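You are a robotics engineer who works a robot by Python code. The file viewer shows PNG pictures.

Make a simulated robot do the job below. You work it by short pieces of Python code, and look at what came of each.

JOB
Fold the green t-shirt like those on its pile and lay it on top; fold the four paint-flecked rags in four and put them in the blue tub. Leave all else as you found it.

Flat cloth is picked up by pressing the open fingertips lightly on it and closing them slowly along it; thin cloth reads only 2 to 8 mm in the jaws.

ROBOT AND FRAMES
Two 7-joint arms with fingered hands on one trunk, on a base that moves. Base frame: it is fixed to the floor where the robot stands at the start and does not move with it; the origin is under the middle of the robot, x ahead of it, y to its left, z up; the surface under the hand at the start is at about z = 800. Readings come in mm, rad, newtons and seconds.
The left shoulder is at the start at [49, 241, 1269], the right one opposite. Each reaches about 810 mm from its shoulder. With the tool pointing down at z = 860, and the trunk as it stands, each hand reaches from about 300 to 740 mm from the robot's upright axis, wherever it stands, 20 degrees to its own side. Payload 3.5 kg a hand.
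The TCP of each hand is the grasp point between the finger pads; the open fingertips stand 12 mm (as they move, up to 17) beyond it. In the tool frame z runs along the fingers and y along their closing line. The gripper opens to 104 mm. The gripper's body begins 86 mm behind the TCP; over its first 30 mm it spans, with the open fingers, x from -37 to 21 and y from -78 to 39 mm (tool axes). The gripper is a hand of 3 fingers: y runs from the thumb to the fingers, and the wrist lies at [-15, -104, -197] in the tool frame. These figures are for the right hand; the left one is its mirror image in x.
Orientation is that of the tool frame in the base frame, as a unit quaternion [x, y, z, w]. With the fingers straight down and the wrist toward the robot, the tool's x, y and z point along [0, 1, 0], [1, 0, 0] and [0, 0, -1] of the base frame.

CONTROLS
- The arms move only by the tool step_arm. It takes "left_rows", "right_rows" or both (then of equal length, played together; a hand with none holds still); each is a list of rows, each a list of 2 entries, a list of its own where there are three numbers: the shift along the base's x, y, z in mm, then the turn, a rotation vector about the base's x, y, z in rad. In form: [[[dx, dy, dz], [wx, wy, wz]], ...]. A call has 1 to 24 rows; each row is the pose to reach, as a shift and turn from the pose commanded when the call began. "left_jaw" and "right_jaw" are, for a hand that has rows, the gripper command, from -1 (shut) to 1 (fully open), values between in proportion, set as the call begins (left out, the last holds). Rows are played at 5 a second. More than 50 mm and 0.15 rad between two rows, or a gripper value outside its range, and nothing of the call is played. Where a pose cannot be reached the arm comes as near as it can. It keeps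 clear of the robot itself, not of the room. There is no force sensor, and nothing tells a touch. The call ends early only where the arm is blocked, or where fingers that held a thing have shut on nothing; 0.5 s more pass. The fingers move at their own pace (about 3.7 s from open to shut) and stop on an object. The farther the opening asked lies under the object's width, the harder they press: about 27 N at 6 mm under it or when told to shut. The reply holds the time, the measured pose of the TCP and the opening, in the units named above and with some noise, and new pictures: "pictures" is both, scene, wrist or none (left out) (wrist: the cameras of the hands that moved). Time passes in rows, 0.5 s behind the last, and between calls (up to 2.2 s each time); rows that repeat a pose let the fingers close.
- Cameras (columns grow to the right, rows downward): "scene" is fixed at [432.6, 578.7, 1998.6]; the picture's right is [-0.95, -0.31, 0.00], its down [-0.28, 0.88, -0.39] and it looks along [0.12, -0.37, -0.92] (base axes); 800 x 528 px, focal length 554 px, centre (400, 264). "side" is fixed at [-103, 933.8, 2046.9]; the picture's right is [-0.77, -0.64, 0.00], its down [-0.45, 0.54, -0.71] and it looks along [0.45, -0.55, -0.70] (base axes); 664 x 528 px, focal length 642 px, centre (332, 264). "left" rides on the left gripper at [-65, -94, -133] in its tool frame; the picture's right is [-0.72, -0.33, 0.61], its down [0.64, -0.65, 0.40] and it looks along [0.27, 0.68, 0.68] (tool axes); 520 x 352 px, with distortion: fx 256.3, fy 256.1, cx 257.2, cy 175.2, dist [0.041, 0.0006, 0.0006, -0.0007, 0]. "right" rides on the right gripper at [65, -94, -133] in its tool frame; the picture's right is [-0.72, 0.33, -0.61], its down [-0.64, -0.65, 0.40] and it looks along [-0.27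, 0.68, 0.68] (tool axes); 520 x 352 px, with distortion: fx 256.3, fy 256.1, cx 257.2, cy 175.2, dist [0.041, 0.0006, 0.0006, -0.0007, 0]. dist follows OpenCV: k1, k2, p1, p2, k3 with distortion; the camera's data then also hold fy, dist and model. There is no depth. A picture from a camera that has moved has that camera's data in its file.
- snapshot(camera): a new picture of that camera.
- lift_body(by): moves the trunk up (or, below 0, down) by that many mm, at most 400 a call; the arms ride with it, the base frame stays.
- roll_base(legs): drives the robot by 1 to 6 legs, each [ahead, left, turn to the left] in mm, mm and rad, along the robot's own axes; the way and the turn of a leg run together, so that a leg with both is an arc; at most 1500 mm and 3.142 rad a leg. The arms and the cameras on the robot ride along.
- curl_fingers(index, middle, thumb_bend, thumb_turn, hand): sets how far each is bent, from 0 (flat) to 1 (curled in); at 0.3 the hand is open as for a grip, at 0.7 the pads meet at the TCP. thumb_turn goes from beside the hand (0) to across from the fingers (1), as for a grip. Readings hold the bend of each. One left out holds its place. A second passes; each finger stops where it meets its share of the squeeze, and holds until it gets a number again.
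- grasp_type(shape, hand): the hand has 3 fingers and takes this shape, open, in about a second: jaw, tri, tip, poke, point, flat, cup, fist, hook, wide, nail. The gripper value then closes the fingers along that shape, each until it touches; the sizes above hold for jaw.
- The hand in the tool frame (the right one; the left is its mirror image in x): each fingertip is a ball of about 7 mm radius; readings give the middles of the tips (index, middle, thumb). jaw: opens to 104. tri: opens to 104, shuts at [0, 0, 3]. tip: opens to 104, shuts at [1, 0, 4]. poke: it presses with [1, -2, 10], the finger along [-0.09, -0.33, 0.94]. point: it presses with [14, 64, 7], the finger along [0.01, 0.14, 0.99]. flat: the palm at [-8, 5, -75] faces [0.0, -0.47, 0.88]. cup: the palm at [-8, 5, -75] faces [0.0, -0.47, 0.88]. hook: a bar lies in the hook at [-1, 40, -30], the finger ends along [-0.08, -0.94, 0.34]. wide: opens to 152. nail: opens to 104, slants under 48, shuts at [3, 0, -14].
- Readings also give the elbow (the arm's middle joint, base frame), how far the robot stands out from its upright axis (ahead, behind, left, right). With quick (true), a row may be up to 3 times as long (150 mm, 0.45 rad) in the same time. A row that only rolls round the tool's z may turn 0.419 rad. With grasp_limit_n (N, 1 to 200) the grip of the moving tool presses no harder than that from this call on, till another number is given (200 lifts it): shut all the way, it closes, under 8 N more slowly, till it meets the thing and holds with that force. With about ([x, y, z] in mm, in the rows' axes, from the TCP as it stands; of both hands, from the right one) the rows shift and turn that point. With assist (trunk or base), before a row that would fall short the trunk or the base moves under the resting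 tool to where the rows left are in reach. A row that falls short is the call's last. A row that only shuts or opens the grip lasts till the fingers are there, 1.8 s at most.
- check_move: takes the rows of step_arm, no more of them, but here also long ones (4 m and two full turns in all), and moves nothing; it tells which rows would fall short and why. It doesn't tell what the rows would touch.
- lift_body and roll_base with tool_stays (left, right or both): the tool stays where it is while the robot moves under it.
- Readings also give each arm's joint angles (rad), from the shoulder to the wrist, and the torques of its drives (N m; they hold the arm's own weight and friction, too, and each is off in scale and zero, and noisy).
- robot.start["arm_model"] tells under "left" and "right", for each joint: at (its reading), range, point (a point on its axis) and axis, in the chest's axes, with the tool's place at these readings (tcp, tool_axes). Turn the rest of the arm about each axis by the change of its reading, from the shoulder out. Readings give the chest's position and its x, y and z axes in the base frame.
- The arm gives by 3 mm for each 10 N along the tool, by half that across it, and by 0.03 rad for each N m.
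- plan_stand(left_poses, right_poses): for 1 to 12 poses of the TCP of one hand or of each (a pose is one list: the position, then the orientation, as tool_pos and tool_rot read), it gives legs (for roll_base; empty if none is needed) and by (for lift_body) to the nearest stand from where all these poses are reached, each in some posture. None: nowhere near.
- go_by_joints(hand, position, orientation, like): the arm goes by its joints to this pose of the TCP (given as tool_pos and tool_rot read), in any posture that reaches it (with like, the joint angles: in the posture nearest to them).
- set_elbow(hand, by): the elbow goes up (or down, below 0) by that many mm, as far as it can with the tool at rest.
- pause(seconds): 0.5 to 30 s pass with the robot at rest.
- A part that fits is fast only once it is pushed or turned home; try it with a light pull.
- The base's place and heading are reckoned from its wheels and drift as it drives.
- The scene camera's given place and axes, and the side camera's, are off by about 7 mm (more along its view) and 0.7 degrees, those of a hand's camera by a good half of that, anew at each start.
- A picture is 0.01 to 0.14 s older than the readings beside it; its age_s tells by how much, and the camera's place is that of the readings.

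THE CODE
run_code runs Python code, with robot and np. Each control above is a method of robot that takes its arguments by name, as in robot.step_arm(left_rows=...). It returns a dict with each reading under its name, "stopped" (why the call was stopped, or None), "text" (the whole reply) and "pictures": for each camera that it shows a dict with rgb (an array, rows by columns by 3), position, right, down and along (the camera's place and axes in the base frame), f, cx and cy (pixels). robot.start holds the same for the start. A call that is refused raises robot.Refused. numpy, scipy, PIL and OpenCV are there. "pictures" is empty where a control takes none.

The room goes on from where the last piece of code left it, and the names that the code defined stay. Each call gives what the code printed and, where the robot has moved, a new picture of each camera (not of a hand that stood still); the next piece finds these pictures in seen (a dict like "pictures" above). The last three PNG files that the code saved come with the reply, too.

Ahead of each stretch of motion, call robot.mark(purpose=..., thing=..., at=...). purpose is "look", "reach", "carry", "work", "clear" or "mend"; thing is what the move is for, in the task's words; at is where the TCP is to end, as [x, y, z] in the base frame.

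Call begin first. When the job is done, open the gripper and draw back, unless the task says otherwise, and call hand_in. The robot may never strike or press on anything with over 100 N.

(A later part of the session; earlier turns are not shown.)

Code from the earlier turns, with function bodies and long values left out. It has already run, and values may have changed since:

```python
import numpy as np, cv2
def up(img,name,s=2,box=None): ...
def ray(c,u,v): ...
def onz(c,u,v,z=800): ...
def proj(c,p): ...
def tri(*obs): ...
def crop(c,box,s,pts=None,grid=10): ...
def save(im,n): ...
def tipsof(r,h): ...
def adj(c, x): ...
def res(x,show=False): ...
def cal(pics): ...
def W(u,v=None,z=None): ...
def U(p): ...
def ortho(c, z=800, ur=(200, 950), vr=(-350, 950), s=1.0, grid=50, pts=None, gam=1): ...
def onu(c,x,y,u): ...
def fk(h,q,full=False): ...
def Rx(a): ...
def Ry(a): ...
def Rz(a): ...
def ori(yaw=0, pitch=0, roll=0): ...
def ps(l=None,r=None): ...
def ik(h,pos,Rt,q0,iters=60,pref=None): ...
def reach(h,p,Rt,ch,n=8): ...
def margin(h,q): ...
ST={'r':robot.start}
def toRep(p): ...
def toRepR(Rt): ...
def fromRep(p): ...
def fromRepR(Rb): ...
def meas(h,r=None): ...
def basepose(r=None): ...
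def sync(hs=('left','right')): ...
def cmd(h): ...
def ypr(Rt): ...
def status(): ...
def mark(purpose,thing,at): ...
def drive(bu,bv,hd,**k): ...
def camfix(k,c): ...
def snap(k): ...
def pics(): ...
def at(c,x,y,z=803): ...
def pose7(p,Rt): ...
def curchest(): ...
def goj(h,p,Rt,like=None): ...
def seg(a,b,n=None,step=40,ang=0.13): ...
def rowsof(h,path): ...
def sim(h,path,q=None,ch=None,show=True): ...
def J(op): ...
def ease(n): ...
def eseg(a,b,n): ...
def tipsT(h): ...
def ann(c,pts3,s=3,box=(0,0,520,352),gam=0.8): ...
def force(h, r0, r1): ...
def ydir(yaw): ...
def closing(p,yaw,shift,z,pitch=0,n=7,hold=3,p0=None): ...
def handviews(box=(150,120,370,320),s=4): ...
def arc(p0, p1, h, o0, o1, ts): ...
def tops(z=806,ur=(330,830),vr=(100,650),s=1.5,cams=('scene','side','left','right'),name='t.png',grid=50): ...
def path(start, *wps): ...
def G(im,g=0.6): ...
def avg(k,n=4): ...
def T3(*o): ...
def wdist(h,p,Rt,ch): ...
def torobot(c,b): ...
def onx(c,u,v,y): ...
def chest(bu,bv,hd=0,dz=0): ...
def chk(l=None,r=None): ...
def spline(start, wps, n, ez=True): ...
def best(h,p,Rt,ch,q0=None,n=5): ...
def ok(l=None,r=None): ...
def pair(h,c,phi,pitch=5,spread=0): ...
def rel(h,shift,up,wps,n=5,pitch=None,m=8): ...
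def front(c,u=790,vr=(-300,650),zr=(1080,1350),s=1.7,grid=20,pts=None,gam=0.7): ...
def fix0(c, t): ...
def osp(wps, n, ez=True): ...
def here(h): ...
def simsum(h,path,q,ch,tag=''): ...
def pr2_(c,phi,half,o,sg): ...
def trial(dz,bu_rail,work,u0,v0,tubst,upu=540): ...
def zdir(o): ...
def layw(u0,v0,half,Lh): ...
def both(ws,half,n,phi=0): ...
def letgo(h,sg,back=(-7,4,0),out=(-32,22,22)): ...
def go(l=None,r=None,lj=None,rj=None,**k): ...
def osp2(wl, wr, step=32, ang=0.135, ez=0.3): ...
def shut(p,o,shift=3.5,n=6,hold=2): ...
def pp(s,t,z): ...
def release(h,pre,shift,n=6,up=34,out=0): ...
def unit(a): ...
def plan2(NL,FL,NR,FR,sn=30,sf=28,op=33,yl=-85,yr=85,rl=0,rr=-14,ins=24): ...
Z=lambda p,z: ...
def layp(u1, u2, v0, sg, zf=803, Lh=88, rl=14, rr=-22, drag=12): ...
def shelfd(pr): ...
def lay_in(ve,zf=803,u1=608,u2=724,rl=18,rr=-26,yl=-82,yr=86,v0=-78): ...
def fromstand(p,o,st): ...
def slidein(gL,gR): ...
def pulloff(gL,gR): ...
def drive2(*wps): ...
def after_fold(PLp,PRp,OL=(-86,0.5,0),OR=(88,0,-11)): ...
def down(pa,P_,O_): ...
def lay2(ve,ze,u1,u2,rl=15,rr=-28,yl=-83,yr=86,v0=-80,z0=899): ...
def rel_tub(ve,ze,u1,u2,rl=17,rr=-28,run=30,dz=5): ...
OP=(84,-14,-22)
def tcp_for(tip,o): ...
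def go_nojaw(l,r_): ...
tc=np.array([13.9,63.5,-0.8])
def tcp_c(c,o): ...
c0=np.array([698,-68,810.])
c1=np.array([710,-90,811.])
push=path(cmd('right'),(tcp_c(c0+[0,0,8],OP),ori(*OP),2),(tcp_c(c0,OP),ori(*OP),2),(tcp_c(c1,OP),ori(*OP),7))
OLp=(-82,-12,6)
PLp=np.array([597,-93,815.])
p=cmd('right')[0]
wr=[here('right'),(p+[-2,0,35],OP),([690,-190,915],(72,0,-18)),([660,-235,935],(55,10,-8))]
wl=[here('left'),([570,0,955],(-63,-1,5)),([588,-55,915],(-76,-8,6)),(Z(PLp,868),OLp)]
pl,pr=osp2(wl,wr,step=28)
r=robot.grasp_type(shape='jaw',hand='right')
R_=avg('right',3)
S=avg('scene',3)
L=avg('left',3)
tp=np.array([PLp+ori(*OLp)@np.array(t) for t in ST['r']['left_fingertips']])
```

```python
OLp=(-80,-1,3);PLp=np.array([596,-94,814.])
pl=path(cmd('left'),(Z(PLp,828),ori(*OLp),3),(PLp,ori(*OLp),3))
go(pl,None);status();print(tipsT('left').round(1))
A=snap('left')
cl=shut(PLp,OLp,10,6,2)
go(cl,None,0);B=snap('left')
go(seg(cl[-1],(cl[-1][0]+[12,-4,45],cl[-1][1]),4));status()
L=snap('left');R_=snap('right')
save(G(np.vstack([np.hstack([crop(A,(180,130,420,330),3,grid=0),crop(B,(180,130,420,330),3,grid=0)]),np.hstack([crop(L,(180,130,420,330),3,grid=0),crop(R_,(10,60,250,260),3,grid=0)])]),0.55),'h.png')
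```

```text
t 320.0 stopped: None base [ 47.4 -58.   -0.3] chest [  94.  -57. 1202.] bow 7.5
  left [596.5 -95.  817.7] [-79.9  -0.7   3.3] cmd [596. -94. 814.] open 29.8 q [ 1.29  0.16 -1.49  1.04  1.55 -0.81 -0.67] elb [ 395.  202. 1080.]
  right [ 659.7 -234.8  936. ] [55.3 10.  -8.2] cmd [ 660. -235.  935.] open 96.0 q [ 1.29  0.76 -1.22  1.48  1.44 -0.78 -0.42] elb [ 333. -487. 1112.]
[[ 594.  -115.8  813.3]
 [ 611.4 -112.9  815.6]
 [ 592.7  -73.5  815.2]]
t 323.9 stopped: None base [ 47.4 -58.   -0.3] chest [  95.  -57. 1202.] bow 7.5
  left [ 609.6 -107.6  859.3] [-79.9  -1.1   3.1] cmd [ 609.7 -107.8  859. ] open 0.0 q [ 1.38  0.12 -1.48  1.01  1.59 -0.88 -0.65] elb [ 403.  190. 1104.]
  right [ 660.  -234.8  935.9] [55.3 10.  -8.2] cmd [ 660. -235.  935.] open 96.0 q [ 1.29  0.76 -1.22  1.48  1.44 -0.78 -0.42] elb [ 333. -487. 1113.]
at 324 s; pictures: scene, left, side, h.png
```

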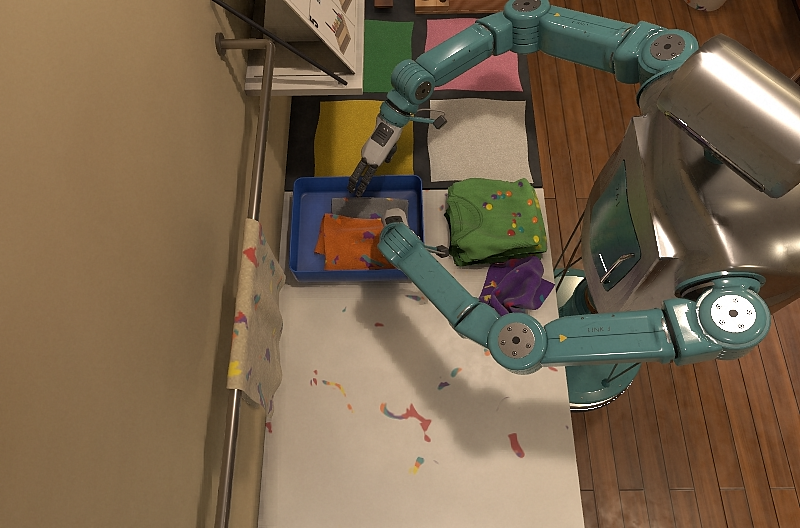

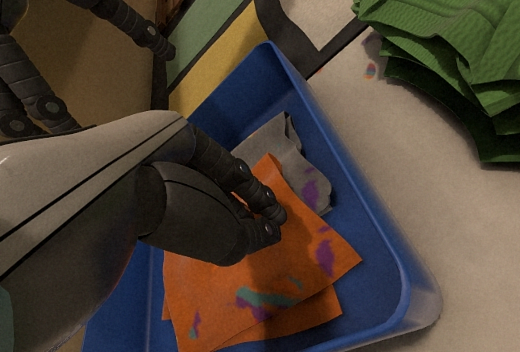

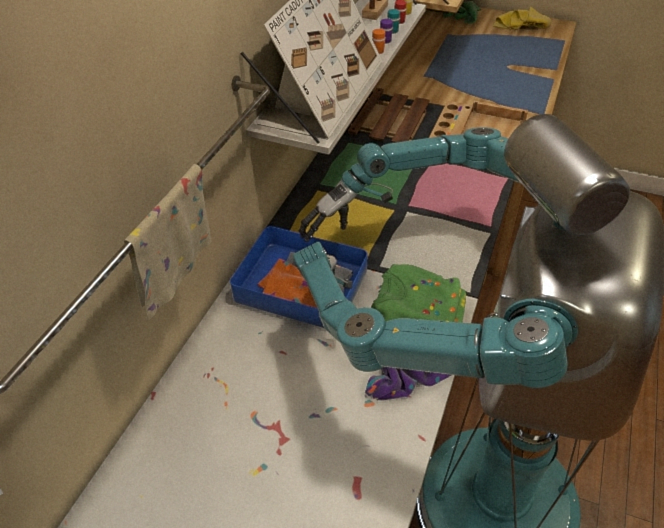

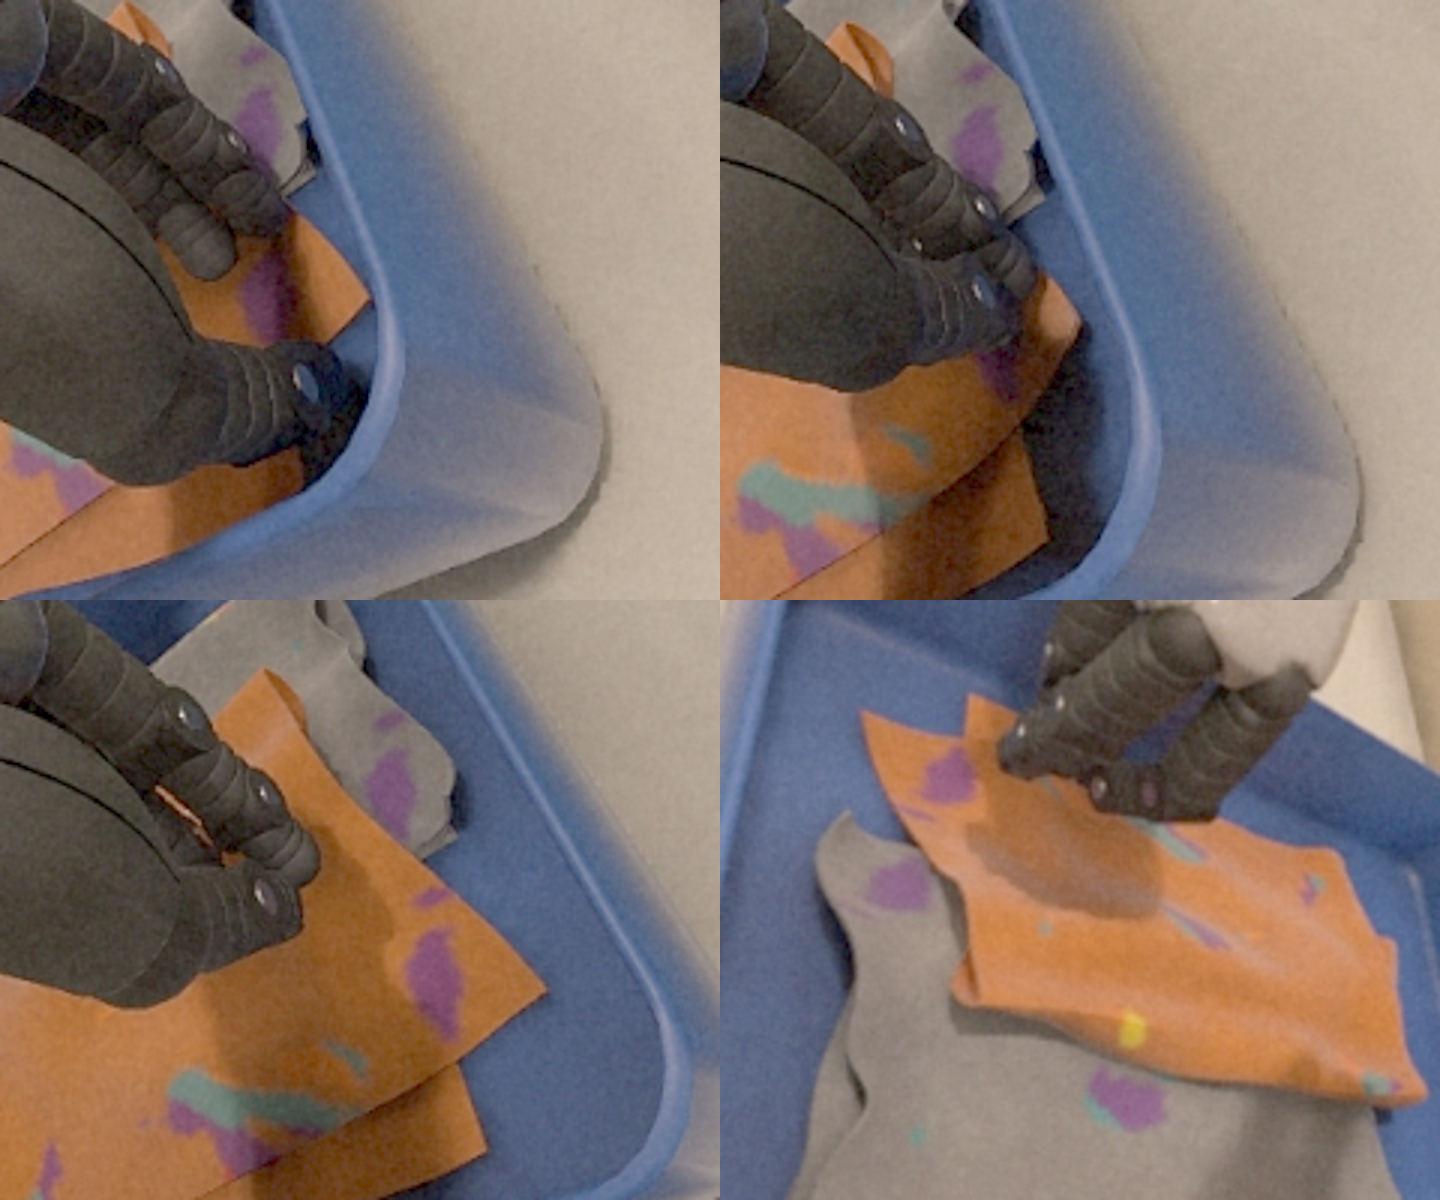

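```python
OLp=(-63,7,0);PLp=np.array([603,-96.5,814.])
mark('mend','orange paint-flecked rag',PLp)
pl=path(cmd('left'),(Z(PLp,838)+[1,-2,0],ori(*OLp),5),(Z(PLp,821),ori(*OLp),2),(PLp,ori(*OLp),2))
go(pl,None,38);status();print(tipsT('left').round(1))
A=snap('left');Ar=snap('right')
save(G(np.hstack([crop(A,(180,130,420,330),3,grid=0),crop(Ar,(10,60,250,260),3,grid=0)]),0.55),'h.png')
```

```text
t 326.8 stopped: None base [ 47.4 -58.   -0.3] chest [  94.  -57. 1201.] bow 7.5
  left [603.9 -96.7 819.1] [-62.9   6.9   0.1] cmd [603.  -96.5 814. ] open 36.8 q [ 1.28  0.26 -1.55  1.2   1.35 -0.58 -0.2 ] elb [ 389.  233. 1075.]
  right [ 659.5 -234.6  936.1] [55.3 10.  -8.2] cmd [ 660. -235.  935.] open 96.0 q [ 1.29  0.76 -1.22  1.48  1.44 -0.78 -0.41] elb [ 333. -487. 1112.]
[[ 610.3 -122.7  818.5]
 [ 626.1 -114.6  817.8]
 [ 591.3  -72.8  813.1]]
at 327 s; pictures: scene, left, side, h.png
```

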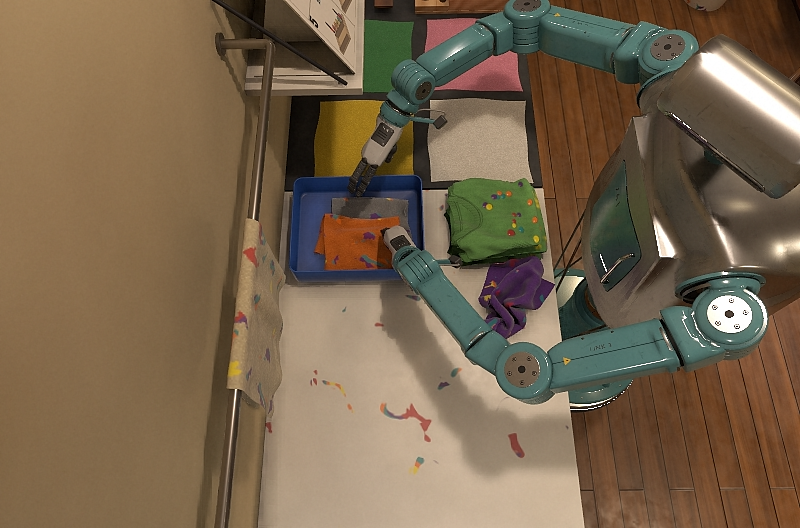

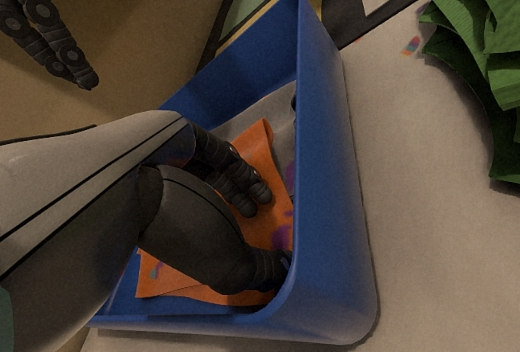

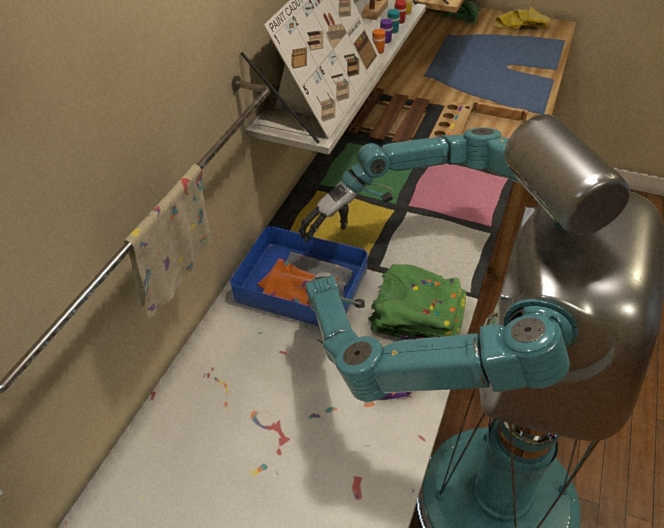

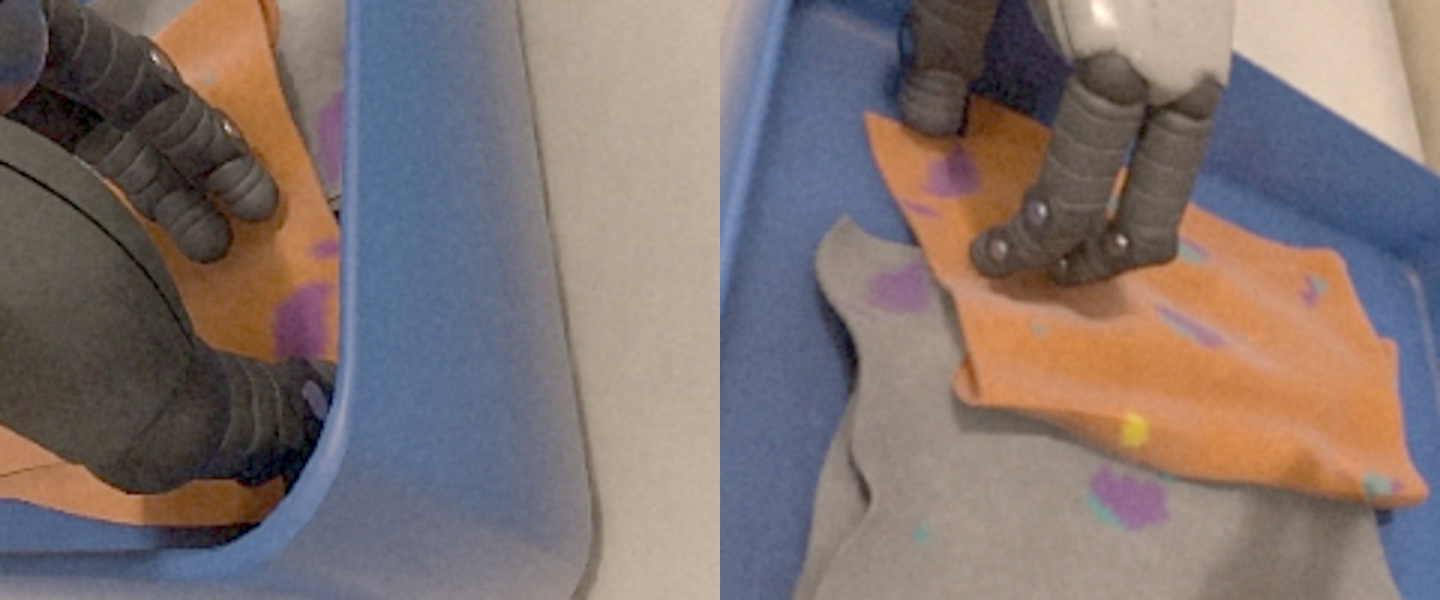

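```python
P2=Z(PLp,816)
cl=shut(P2,OLp,12,7,2)
go(cl,None,0);B=snap('left');Br=snap('right');status()
go(seg(cl[-1],(cl[-1][0]+[8,-2,45],ori(-66,3,2)),4));status()
L=snap('left');R_=snap('right')
save(G(np.vstack([np.hstack([crop(B,(180,130,420,330),3,grid=0),crop(Br,(10,60,250,260),3,grid=0)]),np.hstack([crop(L,(180,130,420,330),3,grid=0),crop(R_,(10,60,250,260),3,grid=0)])]),0.55),'h.png')
```

```text
t 331.3 stopped: None base [ 47.3 -58.   -0.3] chest [  94.  -57. 1201.] bow 7.5
  left [ 608.9 -107.8  819.1] [-62.9   7.2   0.1] cmd [ 608.4 -107.2  816. ] open 0.0 q [ 1.27  0.22 -1.54  1.15  1.37 -0.58 -0.22] elb [ 390.  220. 1074.]
  right [ 659.6 -234.6  936.2] [55.3 10.  -8.2] cmd [ 660. -235.  935.] open 96.0 q [ 1.29  0.76 -1.22  1.48  1.44 -0.78 -0.41] elb [ 333. -487. 1112.]
t 332.8 stopped: None base [ 47.4 -58.   -0.3] chest [  95.  -57. 1202.] bow 7.5
  left [ 616.7 -109.3  860.9] [-66.2   3.4   2. ] cmd [ 616.4 -109.2  861. ] open 0.0 q [ 1.38  0.2  -1.55  1.15  1.43 -0.71 -0.25] elb [ 403.  211. 1105.]
  right [ 660.  -234.8  935.9] [55.3 10.  -8.2] cmd [ 660. -235.  935.] open 96.0 q [ 1.29  0.76 -1.22  1.48  1.44 -0.78 -0.42] elb [ 333. -487. 1113.]
at 333 s; pictures: scene, left, side, h.png
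```

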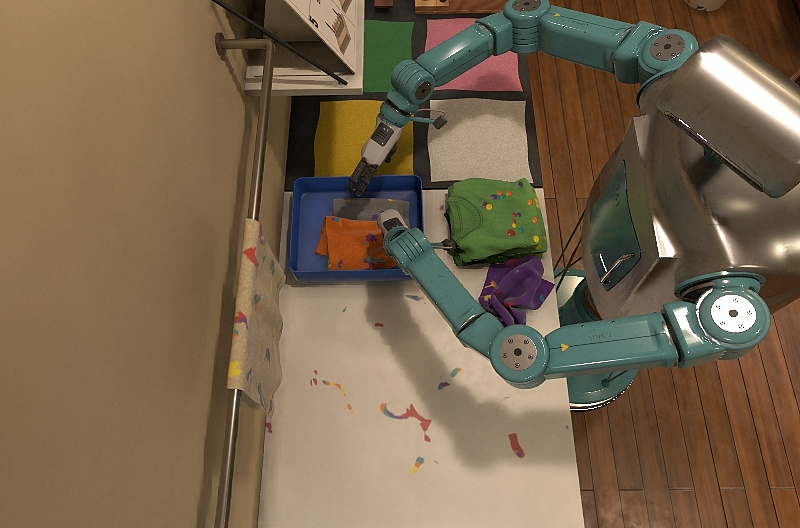

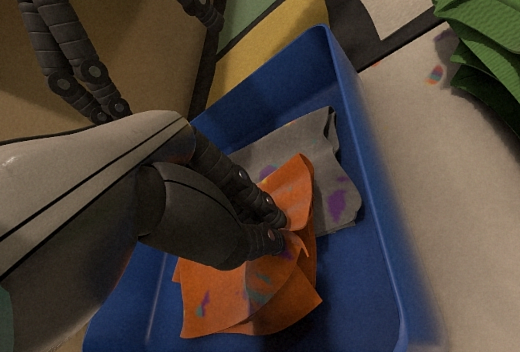

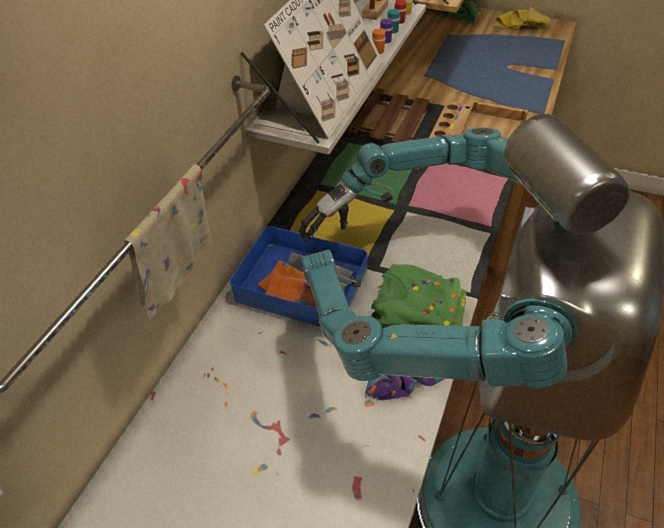

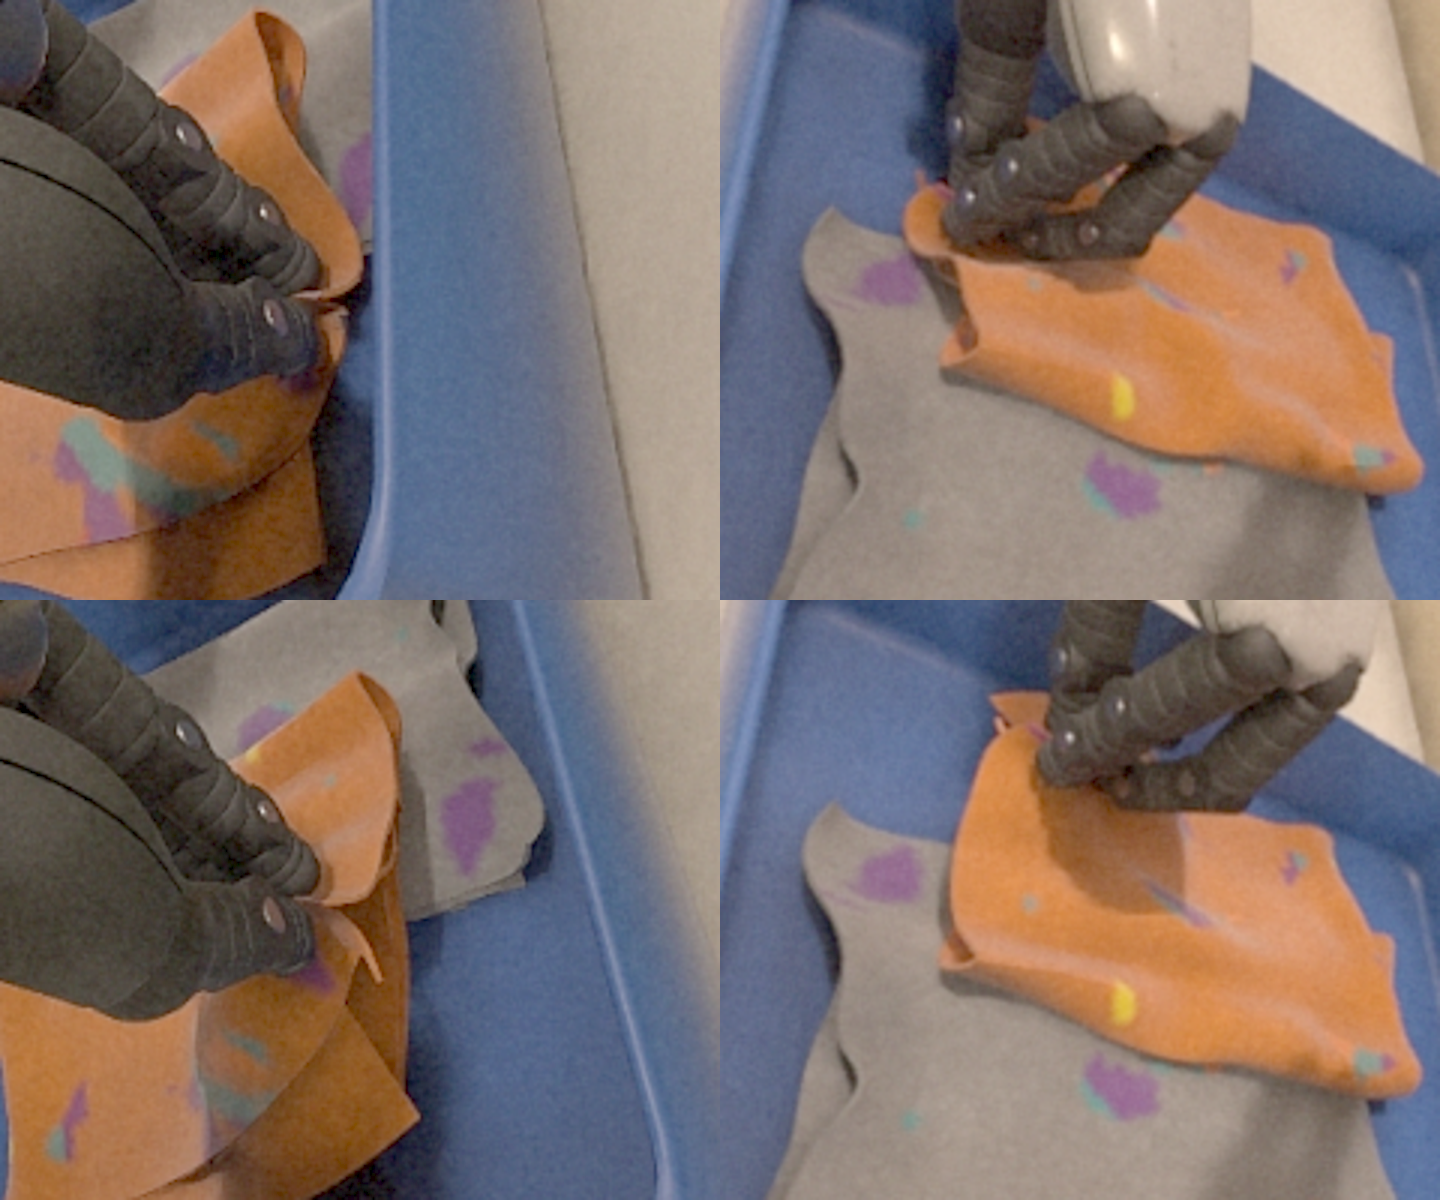

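```python
wl=[here('left'),([650,-120,960],(-62,10,4)),([665,-125,1100],(-55,24,4)),([655,-120,1230],(-48,36,2)),([585,-70,1305],(-45,40,0))]
wr=[here('right'),([600,-285,975],(36,8,3)),([565,-300,1020],(15,4,20)),([545,-295,1060],(-5,0,38)),([540,-280,1085],(-18,0,50))]
pl,pr=osp2(wl,wr,step=26)
print(len(pl),ok(pl,pr),shelfd(pr));simsum('left',pl,None,curchest());simsum('right',pr,None,curchest())
mark('mend','orange paint-flecked rag',(585,-70,1305))
go(pl,pr,None,60);status()
C={k:snap(k) for k in ('left','right','scene','side')}
save(G(np.hstack([crop(C['scene'],(280,120,480,320),3.5,grid=10),crop(C['side'],(200,150,400,350),3.5,grid=10)]),0.7),'s.png')
```

```text
19 True 111
 left err 0 margin 0.6 at 0 / 19 [ 1.41  0.19 -1.54  1.16  1.42 -0.72 -0.22] end [ 1.89  0.58 -1.15  1.85  1.11 -0.89  0.71] elbow zmin [ 405.  212. 1113.]
 right err 0 margin 0.24 at 18 / 19 [ 1.21  1.39 -1.03  2.27  1.05 -0.73  1.68] end [ 1.21  1.39 -1.03  2.27  1.05 -0.73  1.68] elbow zmin [ 322. -501. 1118.]
t 339.6 stopped: None base [ 47.4 -58.   -0.3] chest [  95.  -57. 1201.] bow 7.6
  left [ 585.   -70.  1305.1] [-45.1  40.3   0.1] cmd [ 585.  -70. 1305.] open 0.0 q [ 1.88  0.58 -1.14  1.85  1.1  -0.9   0.71] elb [ 378.  324. 1257.]
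  right [ 540.1 -279.2 1086.3] [-17.8   0.1  50.1] cmd [ 540. -280. 1085.] open 59.6 q [ 1.17  1.39 -0.99  2.28  1.06 -0.73  1.67] elb [ 188. -590. 1172.]
at 340 s; pictures: scene, right, left, side, s.png
```

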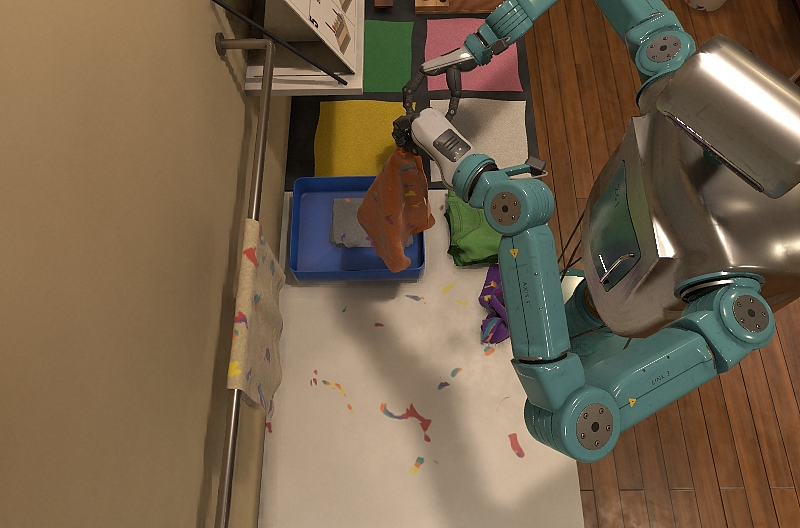

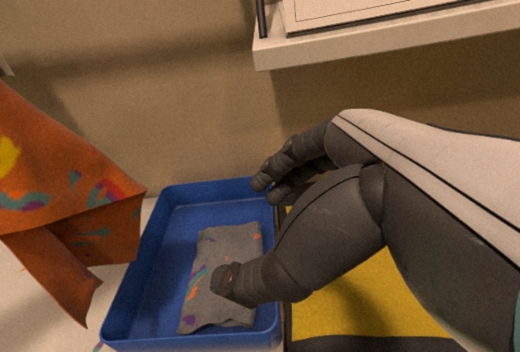

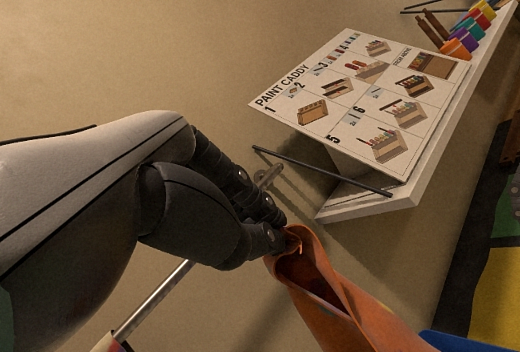

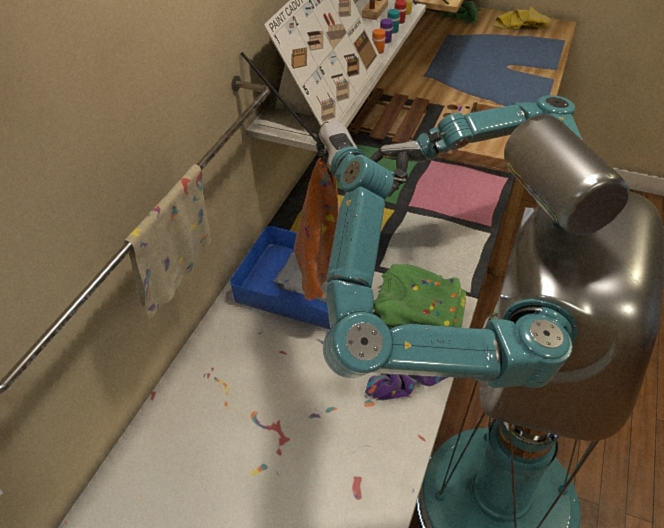

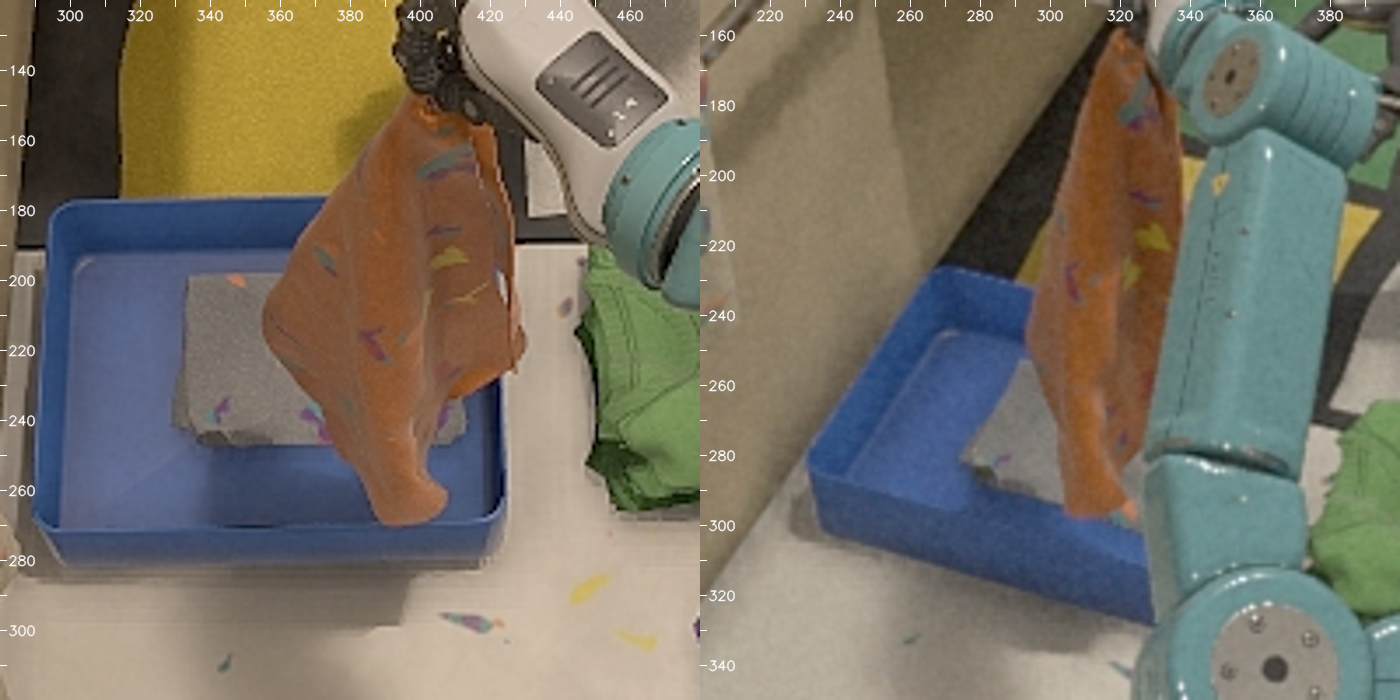

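```python
r=drive(30,292,0);status()
C={k:snap(k) for k in ('left','right','scene','side')}
C={k:snap(k) for k in ('left','right','scene','side')}
save(G(np.hstack([crop(C['scene'],(330,300,500,480),4,grid=10),crop(C['side'],(170,230,350,450),3.273,grid=10)[:720]]),0.7),'s.png')
save(G(crop(C['right'],(0,20,300,352),3,grid=20),0.7),'h.png')
```

```text
t 345.0 stopped: None base [ 27.8 296.3  -0.2] chest [  77.  298. 1201.] bow 7.6
  left [ 567.6  286.  1304.9] [-44.8  40.3   0.1] cmd [ 567.6  286.  1304.9] open 0.0 q [ 1.88  0.58 -1.14  1.85  1.1  -0.9   0.71] elb [ 359.  679. 1257.]
  right [ 523.2   76.6 1086.4] [-17.6   0.1  50. ] cmd [ 523.2   76.6 1086.4] open 59.6 q [ 1.18  1.39 -0.99  2.27  1.06 -0.73  1.67] elb [ 171. -236. 1172.]
at 346 s; pictures: scene, right, left, side, s.png, h.png
```

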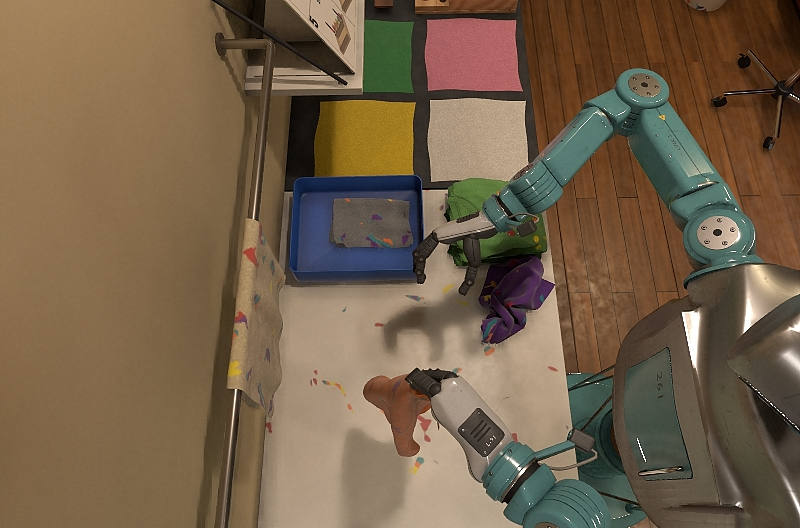

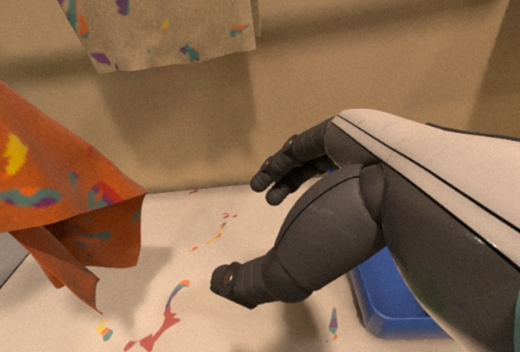

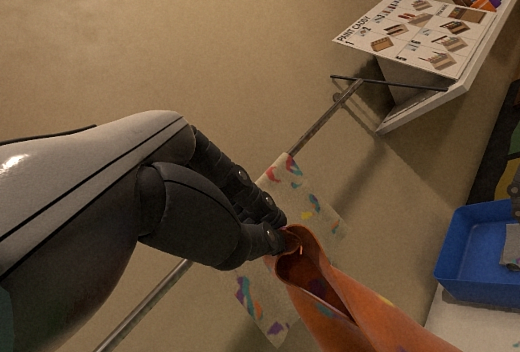

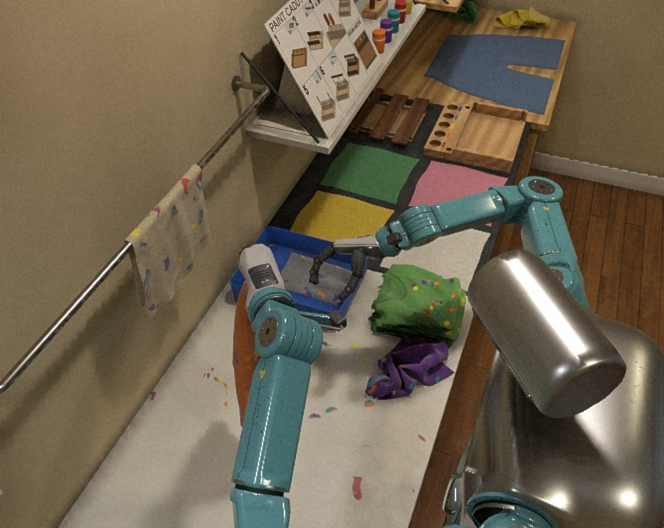

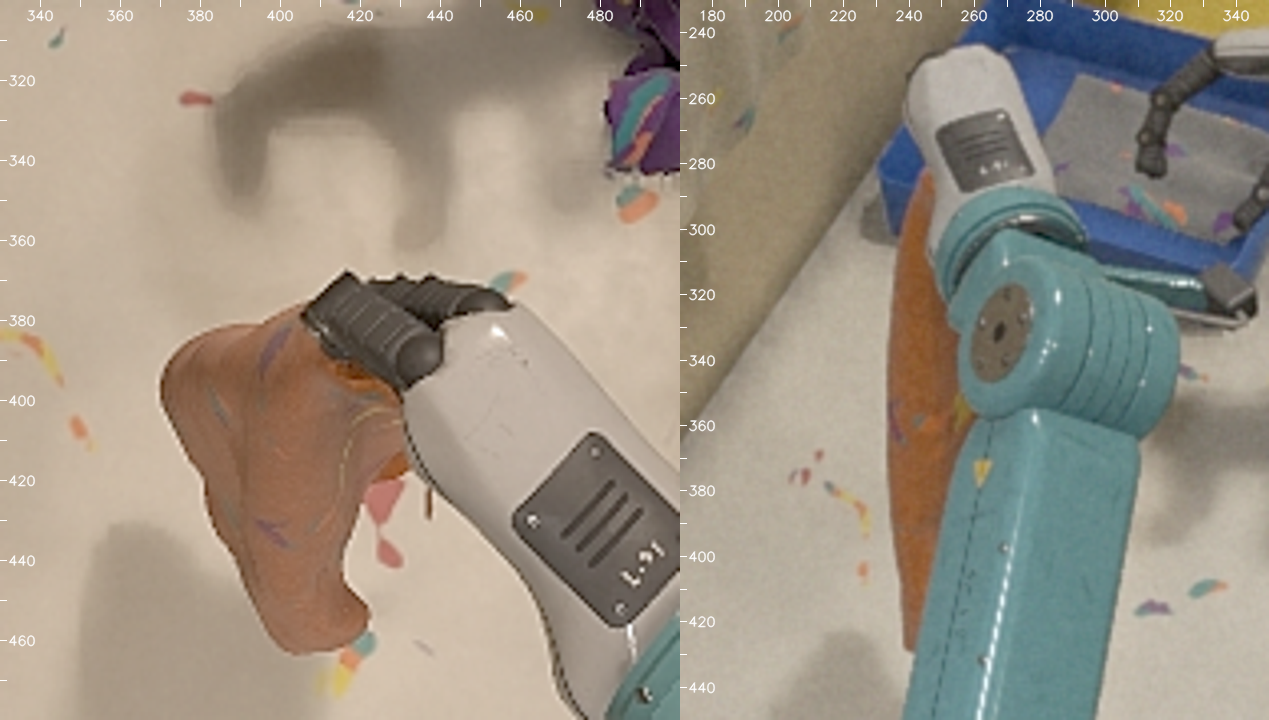

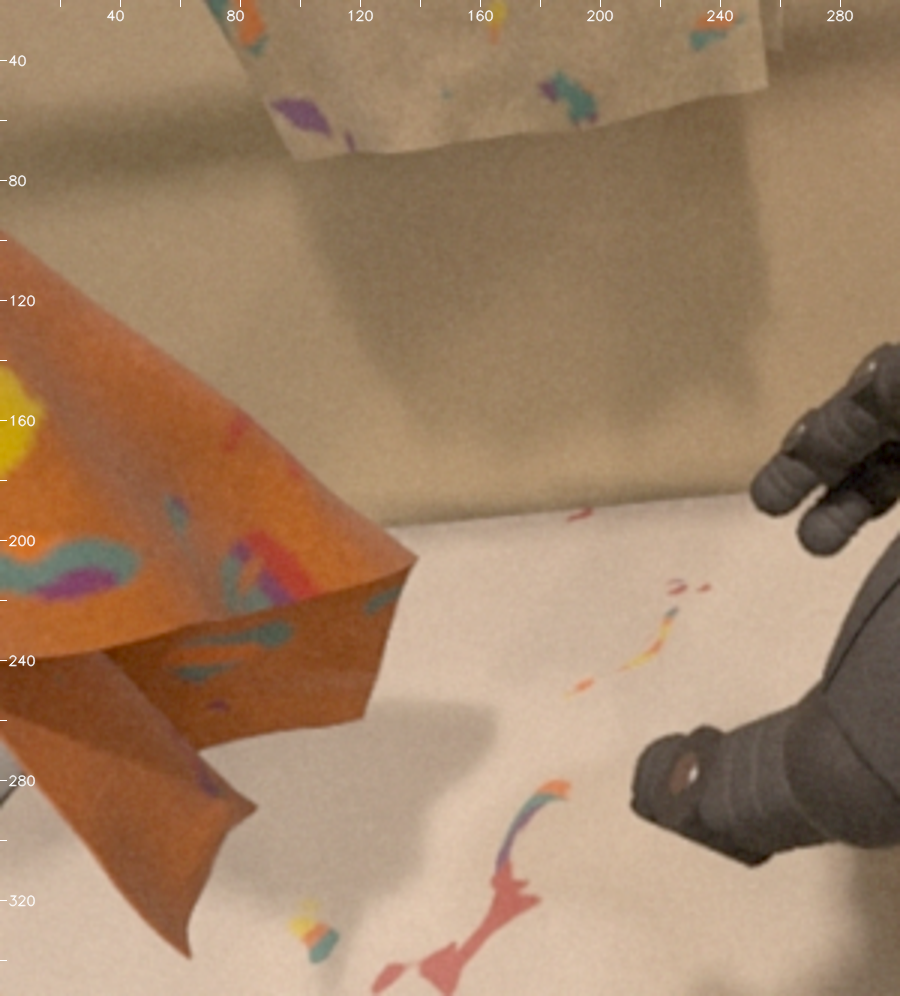

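```python
S=avg('scene',4)
def shifted(c,d):
    c=dict(c);c['position']=np.array(c['position'])+W(*d)-W(0,0,0);return c
S1=shifted(S,(-17.4,356,0))
print('c1',T3((S1,427,226),(S,437.5,430)))
print('flute',T3((S1,355,212),(S,370,397)),T3((S,371,393),(C['right'],138,206)))
print('tip',T3((S,427,420),(C['right'],63,339)))
save(G(crop(S,(400,380,470,450),12,grid=5),0.6),'s.png')
save(G(crop(avg('left',3),(240,200,460,352),5,grid=20),0.55),'h.png')
```

```text
c1 (array([ 534.5,  325.9, 1089. ]), [3.7, 3.7])
flute (array([ 658. ,  267.4, 1035.1]), [9.6, 9.6]) (array([648.7, 252.9, 988.1]), [1.2, 1.2])
tip (array([529.1, 299.5, 934. ]), [20.2, 20.2])
at 349 s; pictures: s.png, h.png
```

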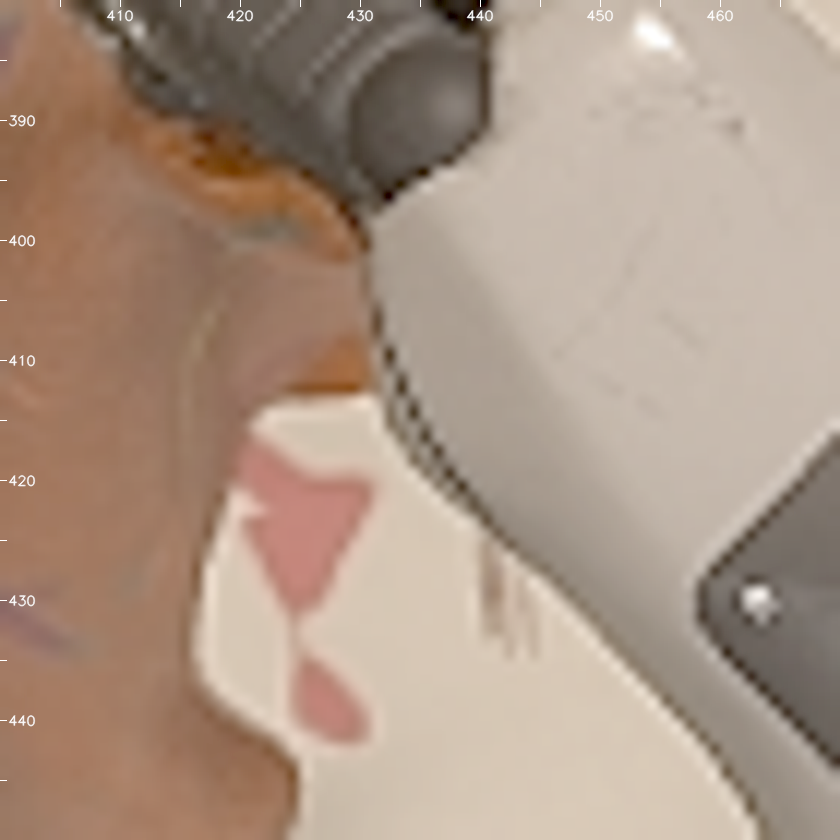

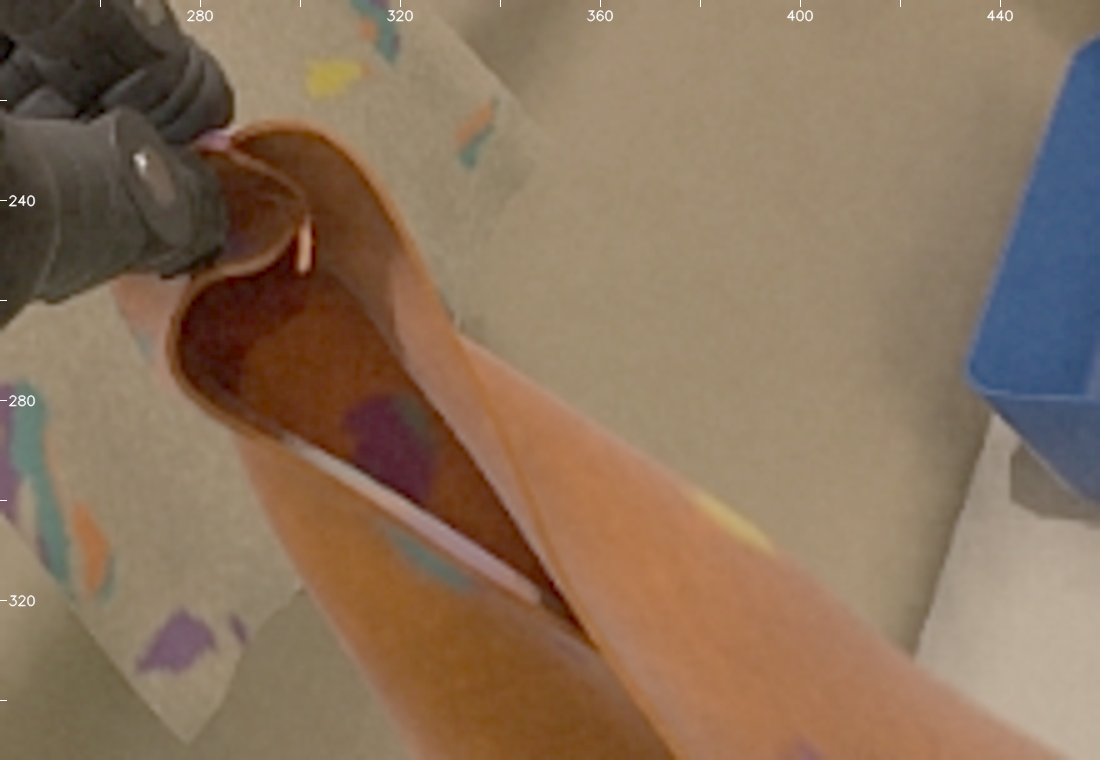

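```python
ORg=(-52,0,68)
wl=[here('left'),([605,284,1305],(2,26,-28)),([640,282,1305],(52,0,-50))]
wr=[here('right'),([525,120,1105],(-35,0,59)),([530,175,1122],ORg)]
pl,pr=osp2(wl,wr,ang=0.11)
pl=osp(wl,18);pr=osp(wr,18)
print(len(pl),ok(pl,pr));simsum('left',pl,None,curchest());simsum('right',pr+seg(pr[-1],(np.array([610,240,1095.]),ori(*ORg))),None,curchest())
```

```text
right hand would fall short: row 12, 13, 14, 15, 16 (row 12: joint 4 at its end (1 is at the shoulder); short by 7.0 mm and 0.052 rad; another posture of the arm reaches the last pose; with assist the robot looks for a place from which the rows are in reach)
left fingertips at the last pose, as now bent (base frame): [[528.0, 457.0, 1308.0], [520.0, 462.0, 1296.0], [519.0, 449.0, 1302.0]]
right fingertips at the last pose, as now bent (base frame): [[484.0, 308.0, 1126.0], [480.0, 302.0, 1110.0], [420.0, 347.0, 1121.0]]
18 False
 left err 0 margin 0.23 at 17 / 18 [ 1.97  0.09 -1.16  1.41  0.72 -1.78  2.26] end [ 1.97  0.09 -1.16  1.41  0.72 -1.78  2.26] elbow zmin [ 361.  676. 1259.]
 right err 12 margin 0.03 at 8 / 21 [ 1.13  1.17 -0.95  2.48  0.51 -1.17  2.33] end [ 1.24  0.48 -1.23  2.1   0.   -1.61  2.61] elbow zmin [ 351.  -60. 1083.]
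at 351 s; pictures: scene, side
```

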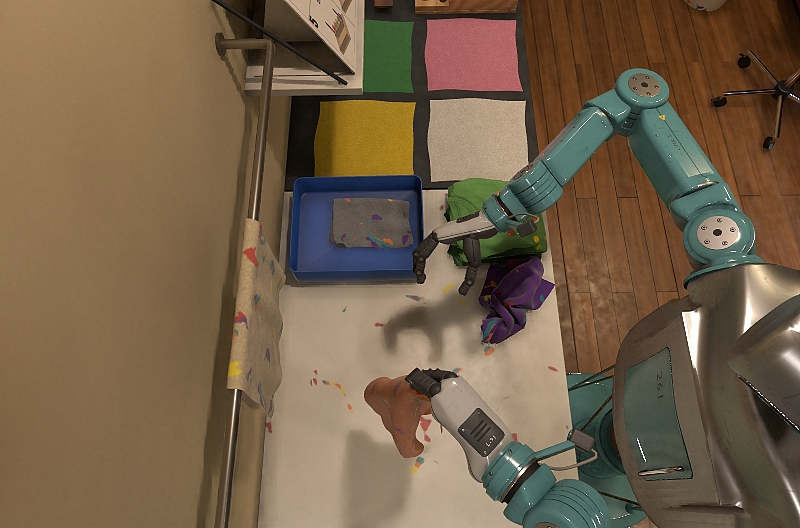

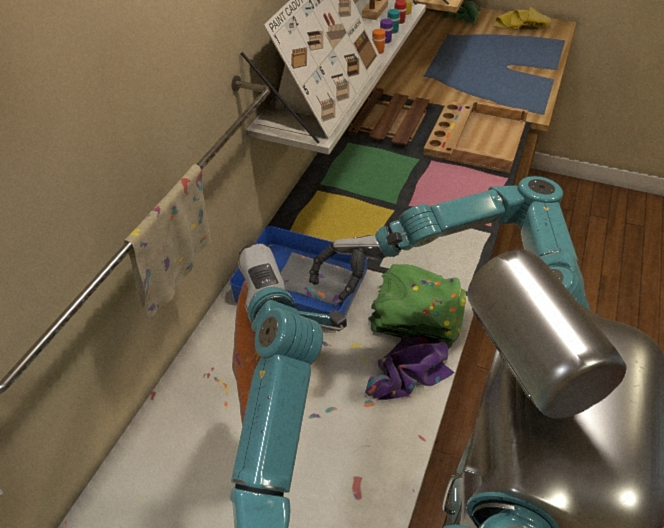

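```python
ORg=(-46,0,68)
wl=[here('left'),([618,290,1302],(2,26,-28)),([672,296,1300],(52,2,-52))]
wr=[here('right'),([552,125,1100],(-32,0,59)),([578,182,1116],ORg)]
pl=osp(wl,18);pr=osp(wr,18)
print(len(pl),ok(pl,pr));simsum('left',pl,None,curchest());simsum('right',pr+seg(pr[-1],(np.array([640,255,1090.]),ori(*ORg))),None,curchest())
mark('reach','orange paint-flecked rag',(640,255,1090))
go(pl,pr,None,50);status()
for i in range(2): C={k:snap(k) for k in ('left','right','scene','side')}
save(G(np.hstack([crop(C['scene'],(290,310,460,490),4,grid=10),crop(C['side'],(130,230,310,450),3.273,grid=10)[:720]]),0.7),'s.png')
save(G(crop(C['right'],(0,20,360,352),3,grid=20),0.7),'h.png')
```

```text
18 True
 left err 0 margin 0.33 at 17 / 18 [ 1.94  0.12 -1.17  1.36  0.65 -1.68  2.21] end [ 1.94  0.12 -1.17  1.36  0.65 -1.68  2.21] elbow zmin [ 361.  676. 1259.]
 right err 0 margin 0.15 at 10 / 21 [ 1.12  1.02 -0.97  2.37  0.43 -1.18  2.32] end [ 1.18  0.46 -1.13  1.98  0.02 -1.39  2.48] elbow zmin [ 346.  -54. 1067.]
t 356.1 stopped: None base [ 27.8 296.7  -0.3] chest [  77.  298. 1201.] bow 7.6
  left [ 671.8  295.6 1300.5] [ 51.8   2.2 -52.1] cmd [ 672.  296. 1300.] open 0.0 q [ 1.94  0.12 -1.17  1.37  0.65 -1.68  2.21] elb [ 390.  546. 1279.]
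  right [ 577.9  180.4 1115.9] [-46.   -0.1  67.9] cmd [ 578.  182. 1116.] open 49.1 q [ 1.12  0.74 -1.02  2.33  0.15 -1.48  2.47] elb [ 304. -130. 1080.]
at 357 s; pictures: scene, right, left, side, s.png, h.png
```

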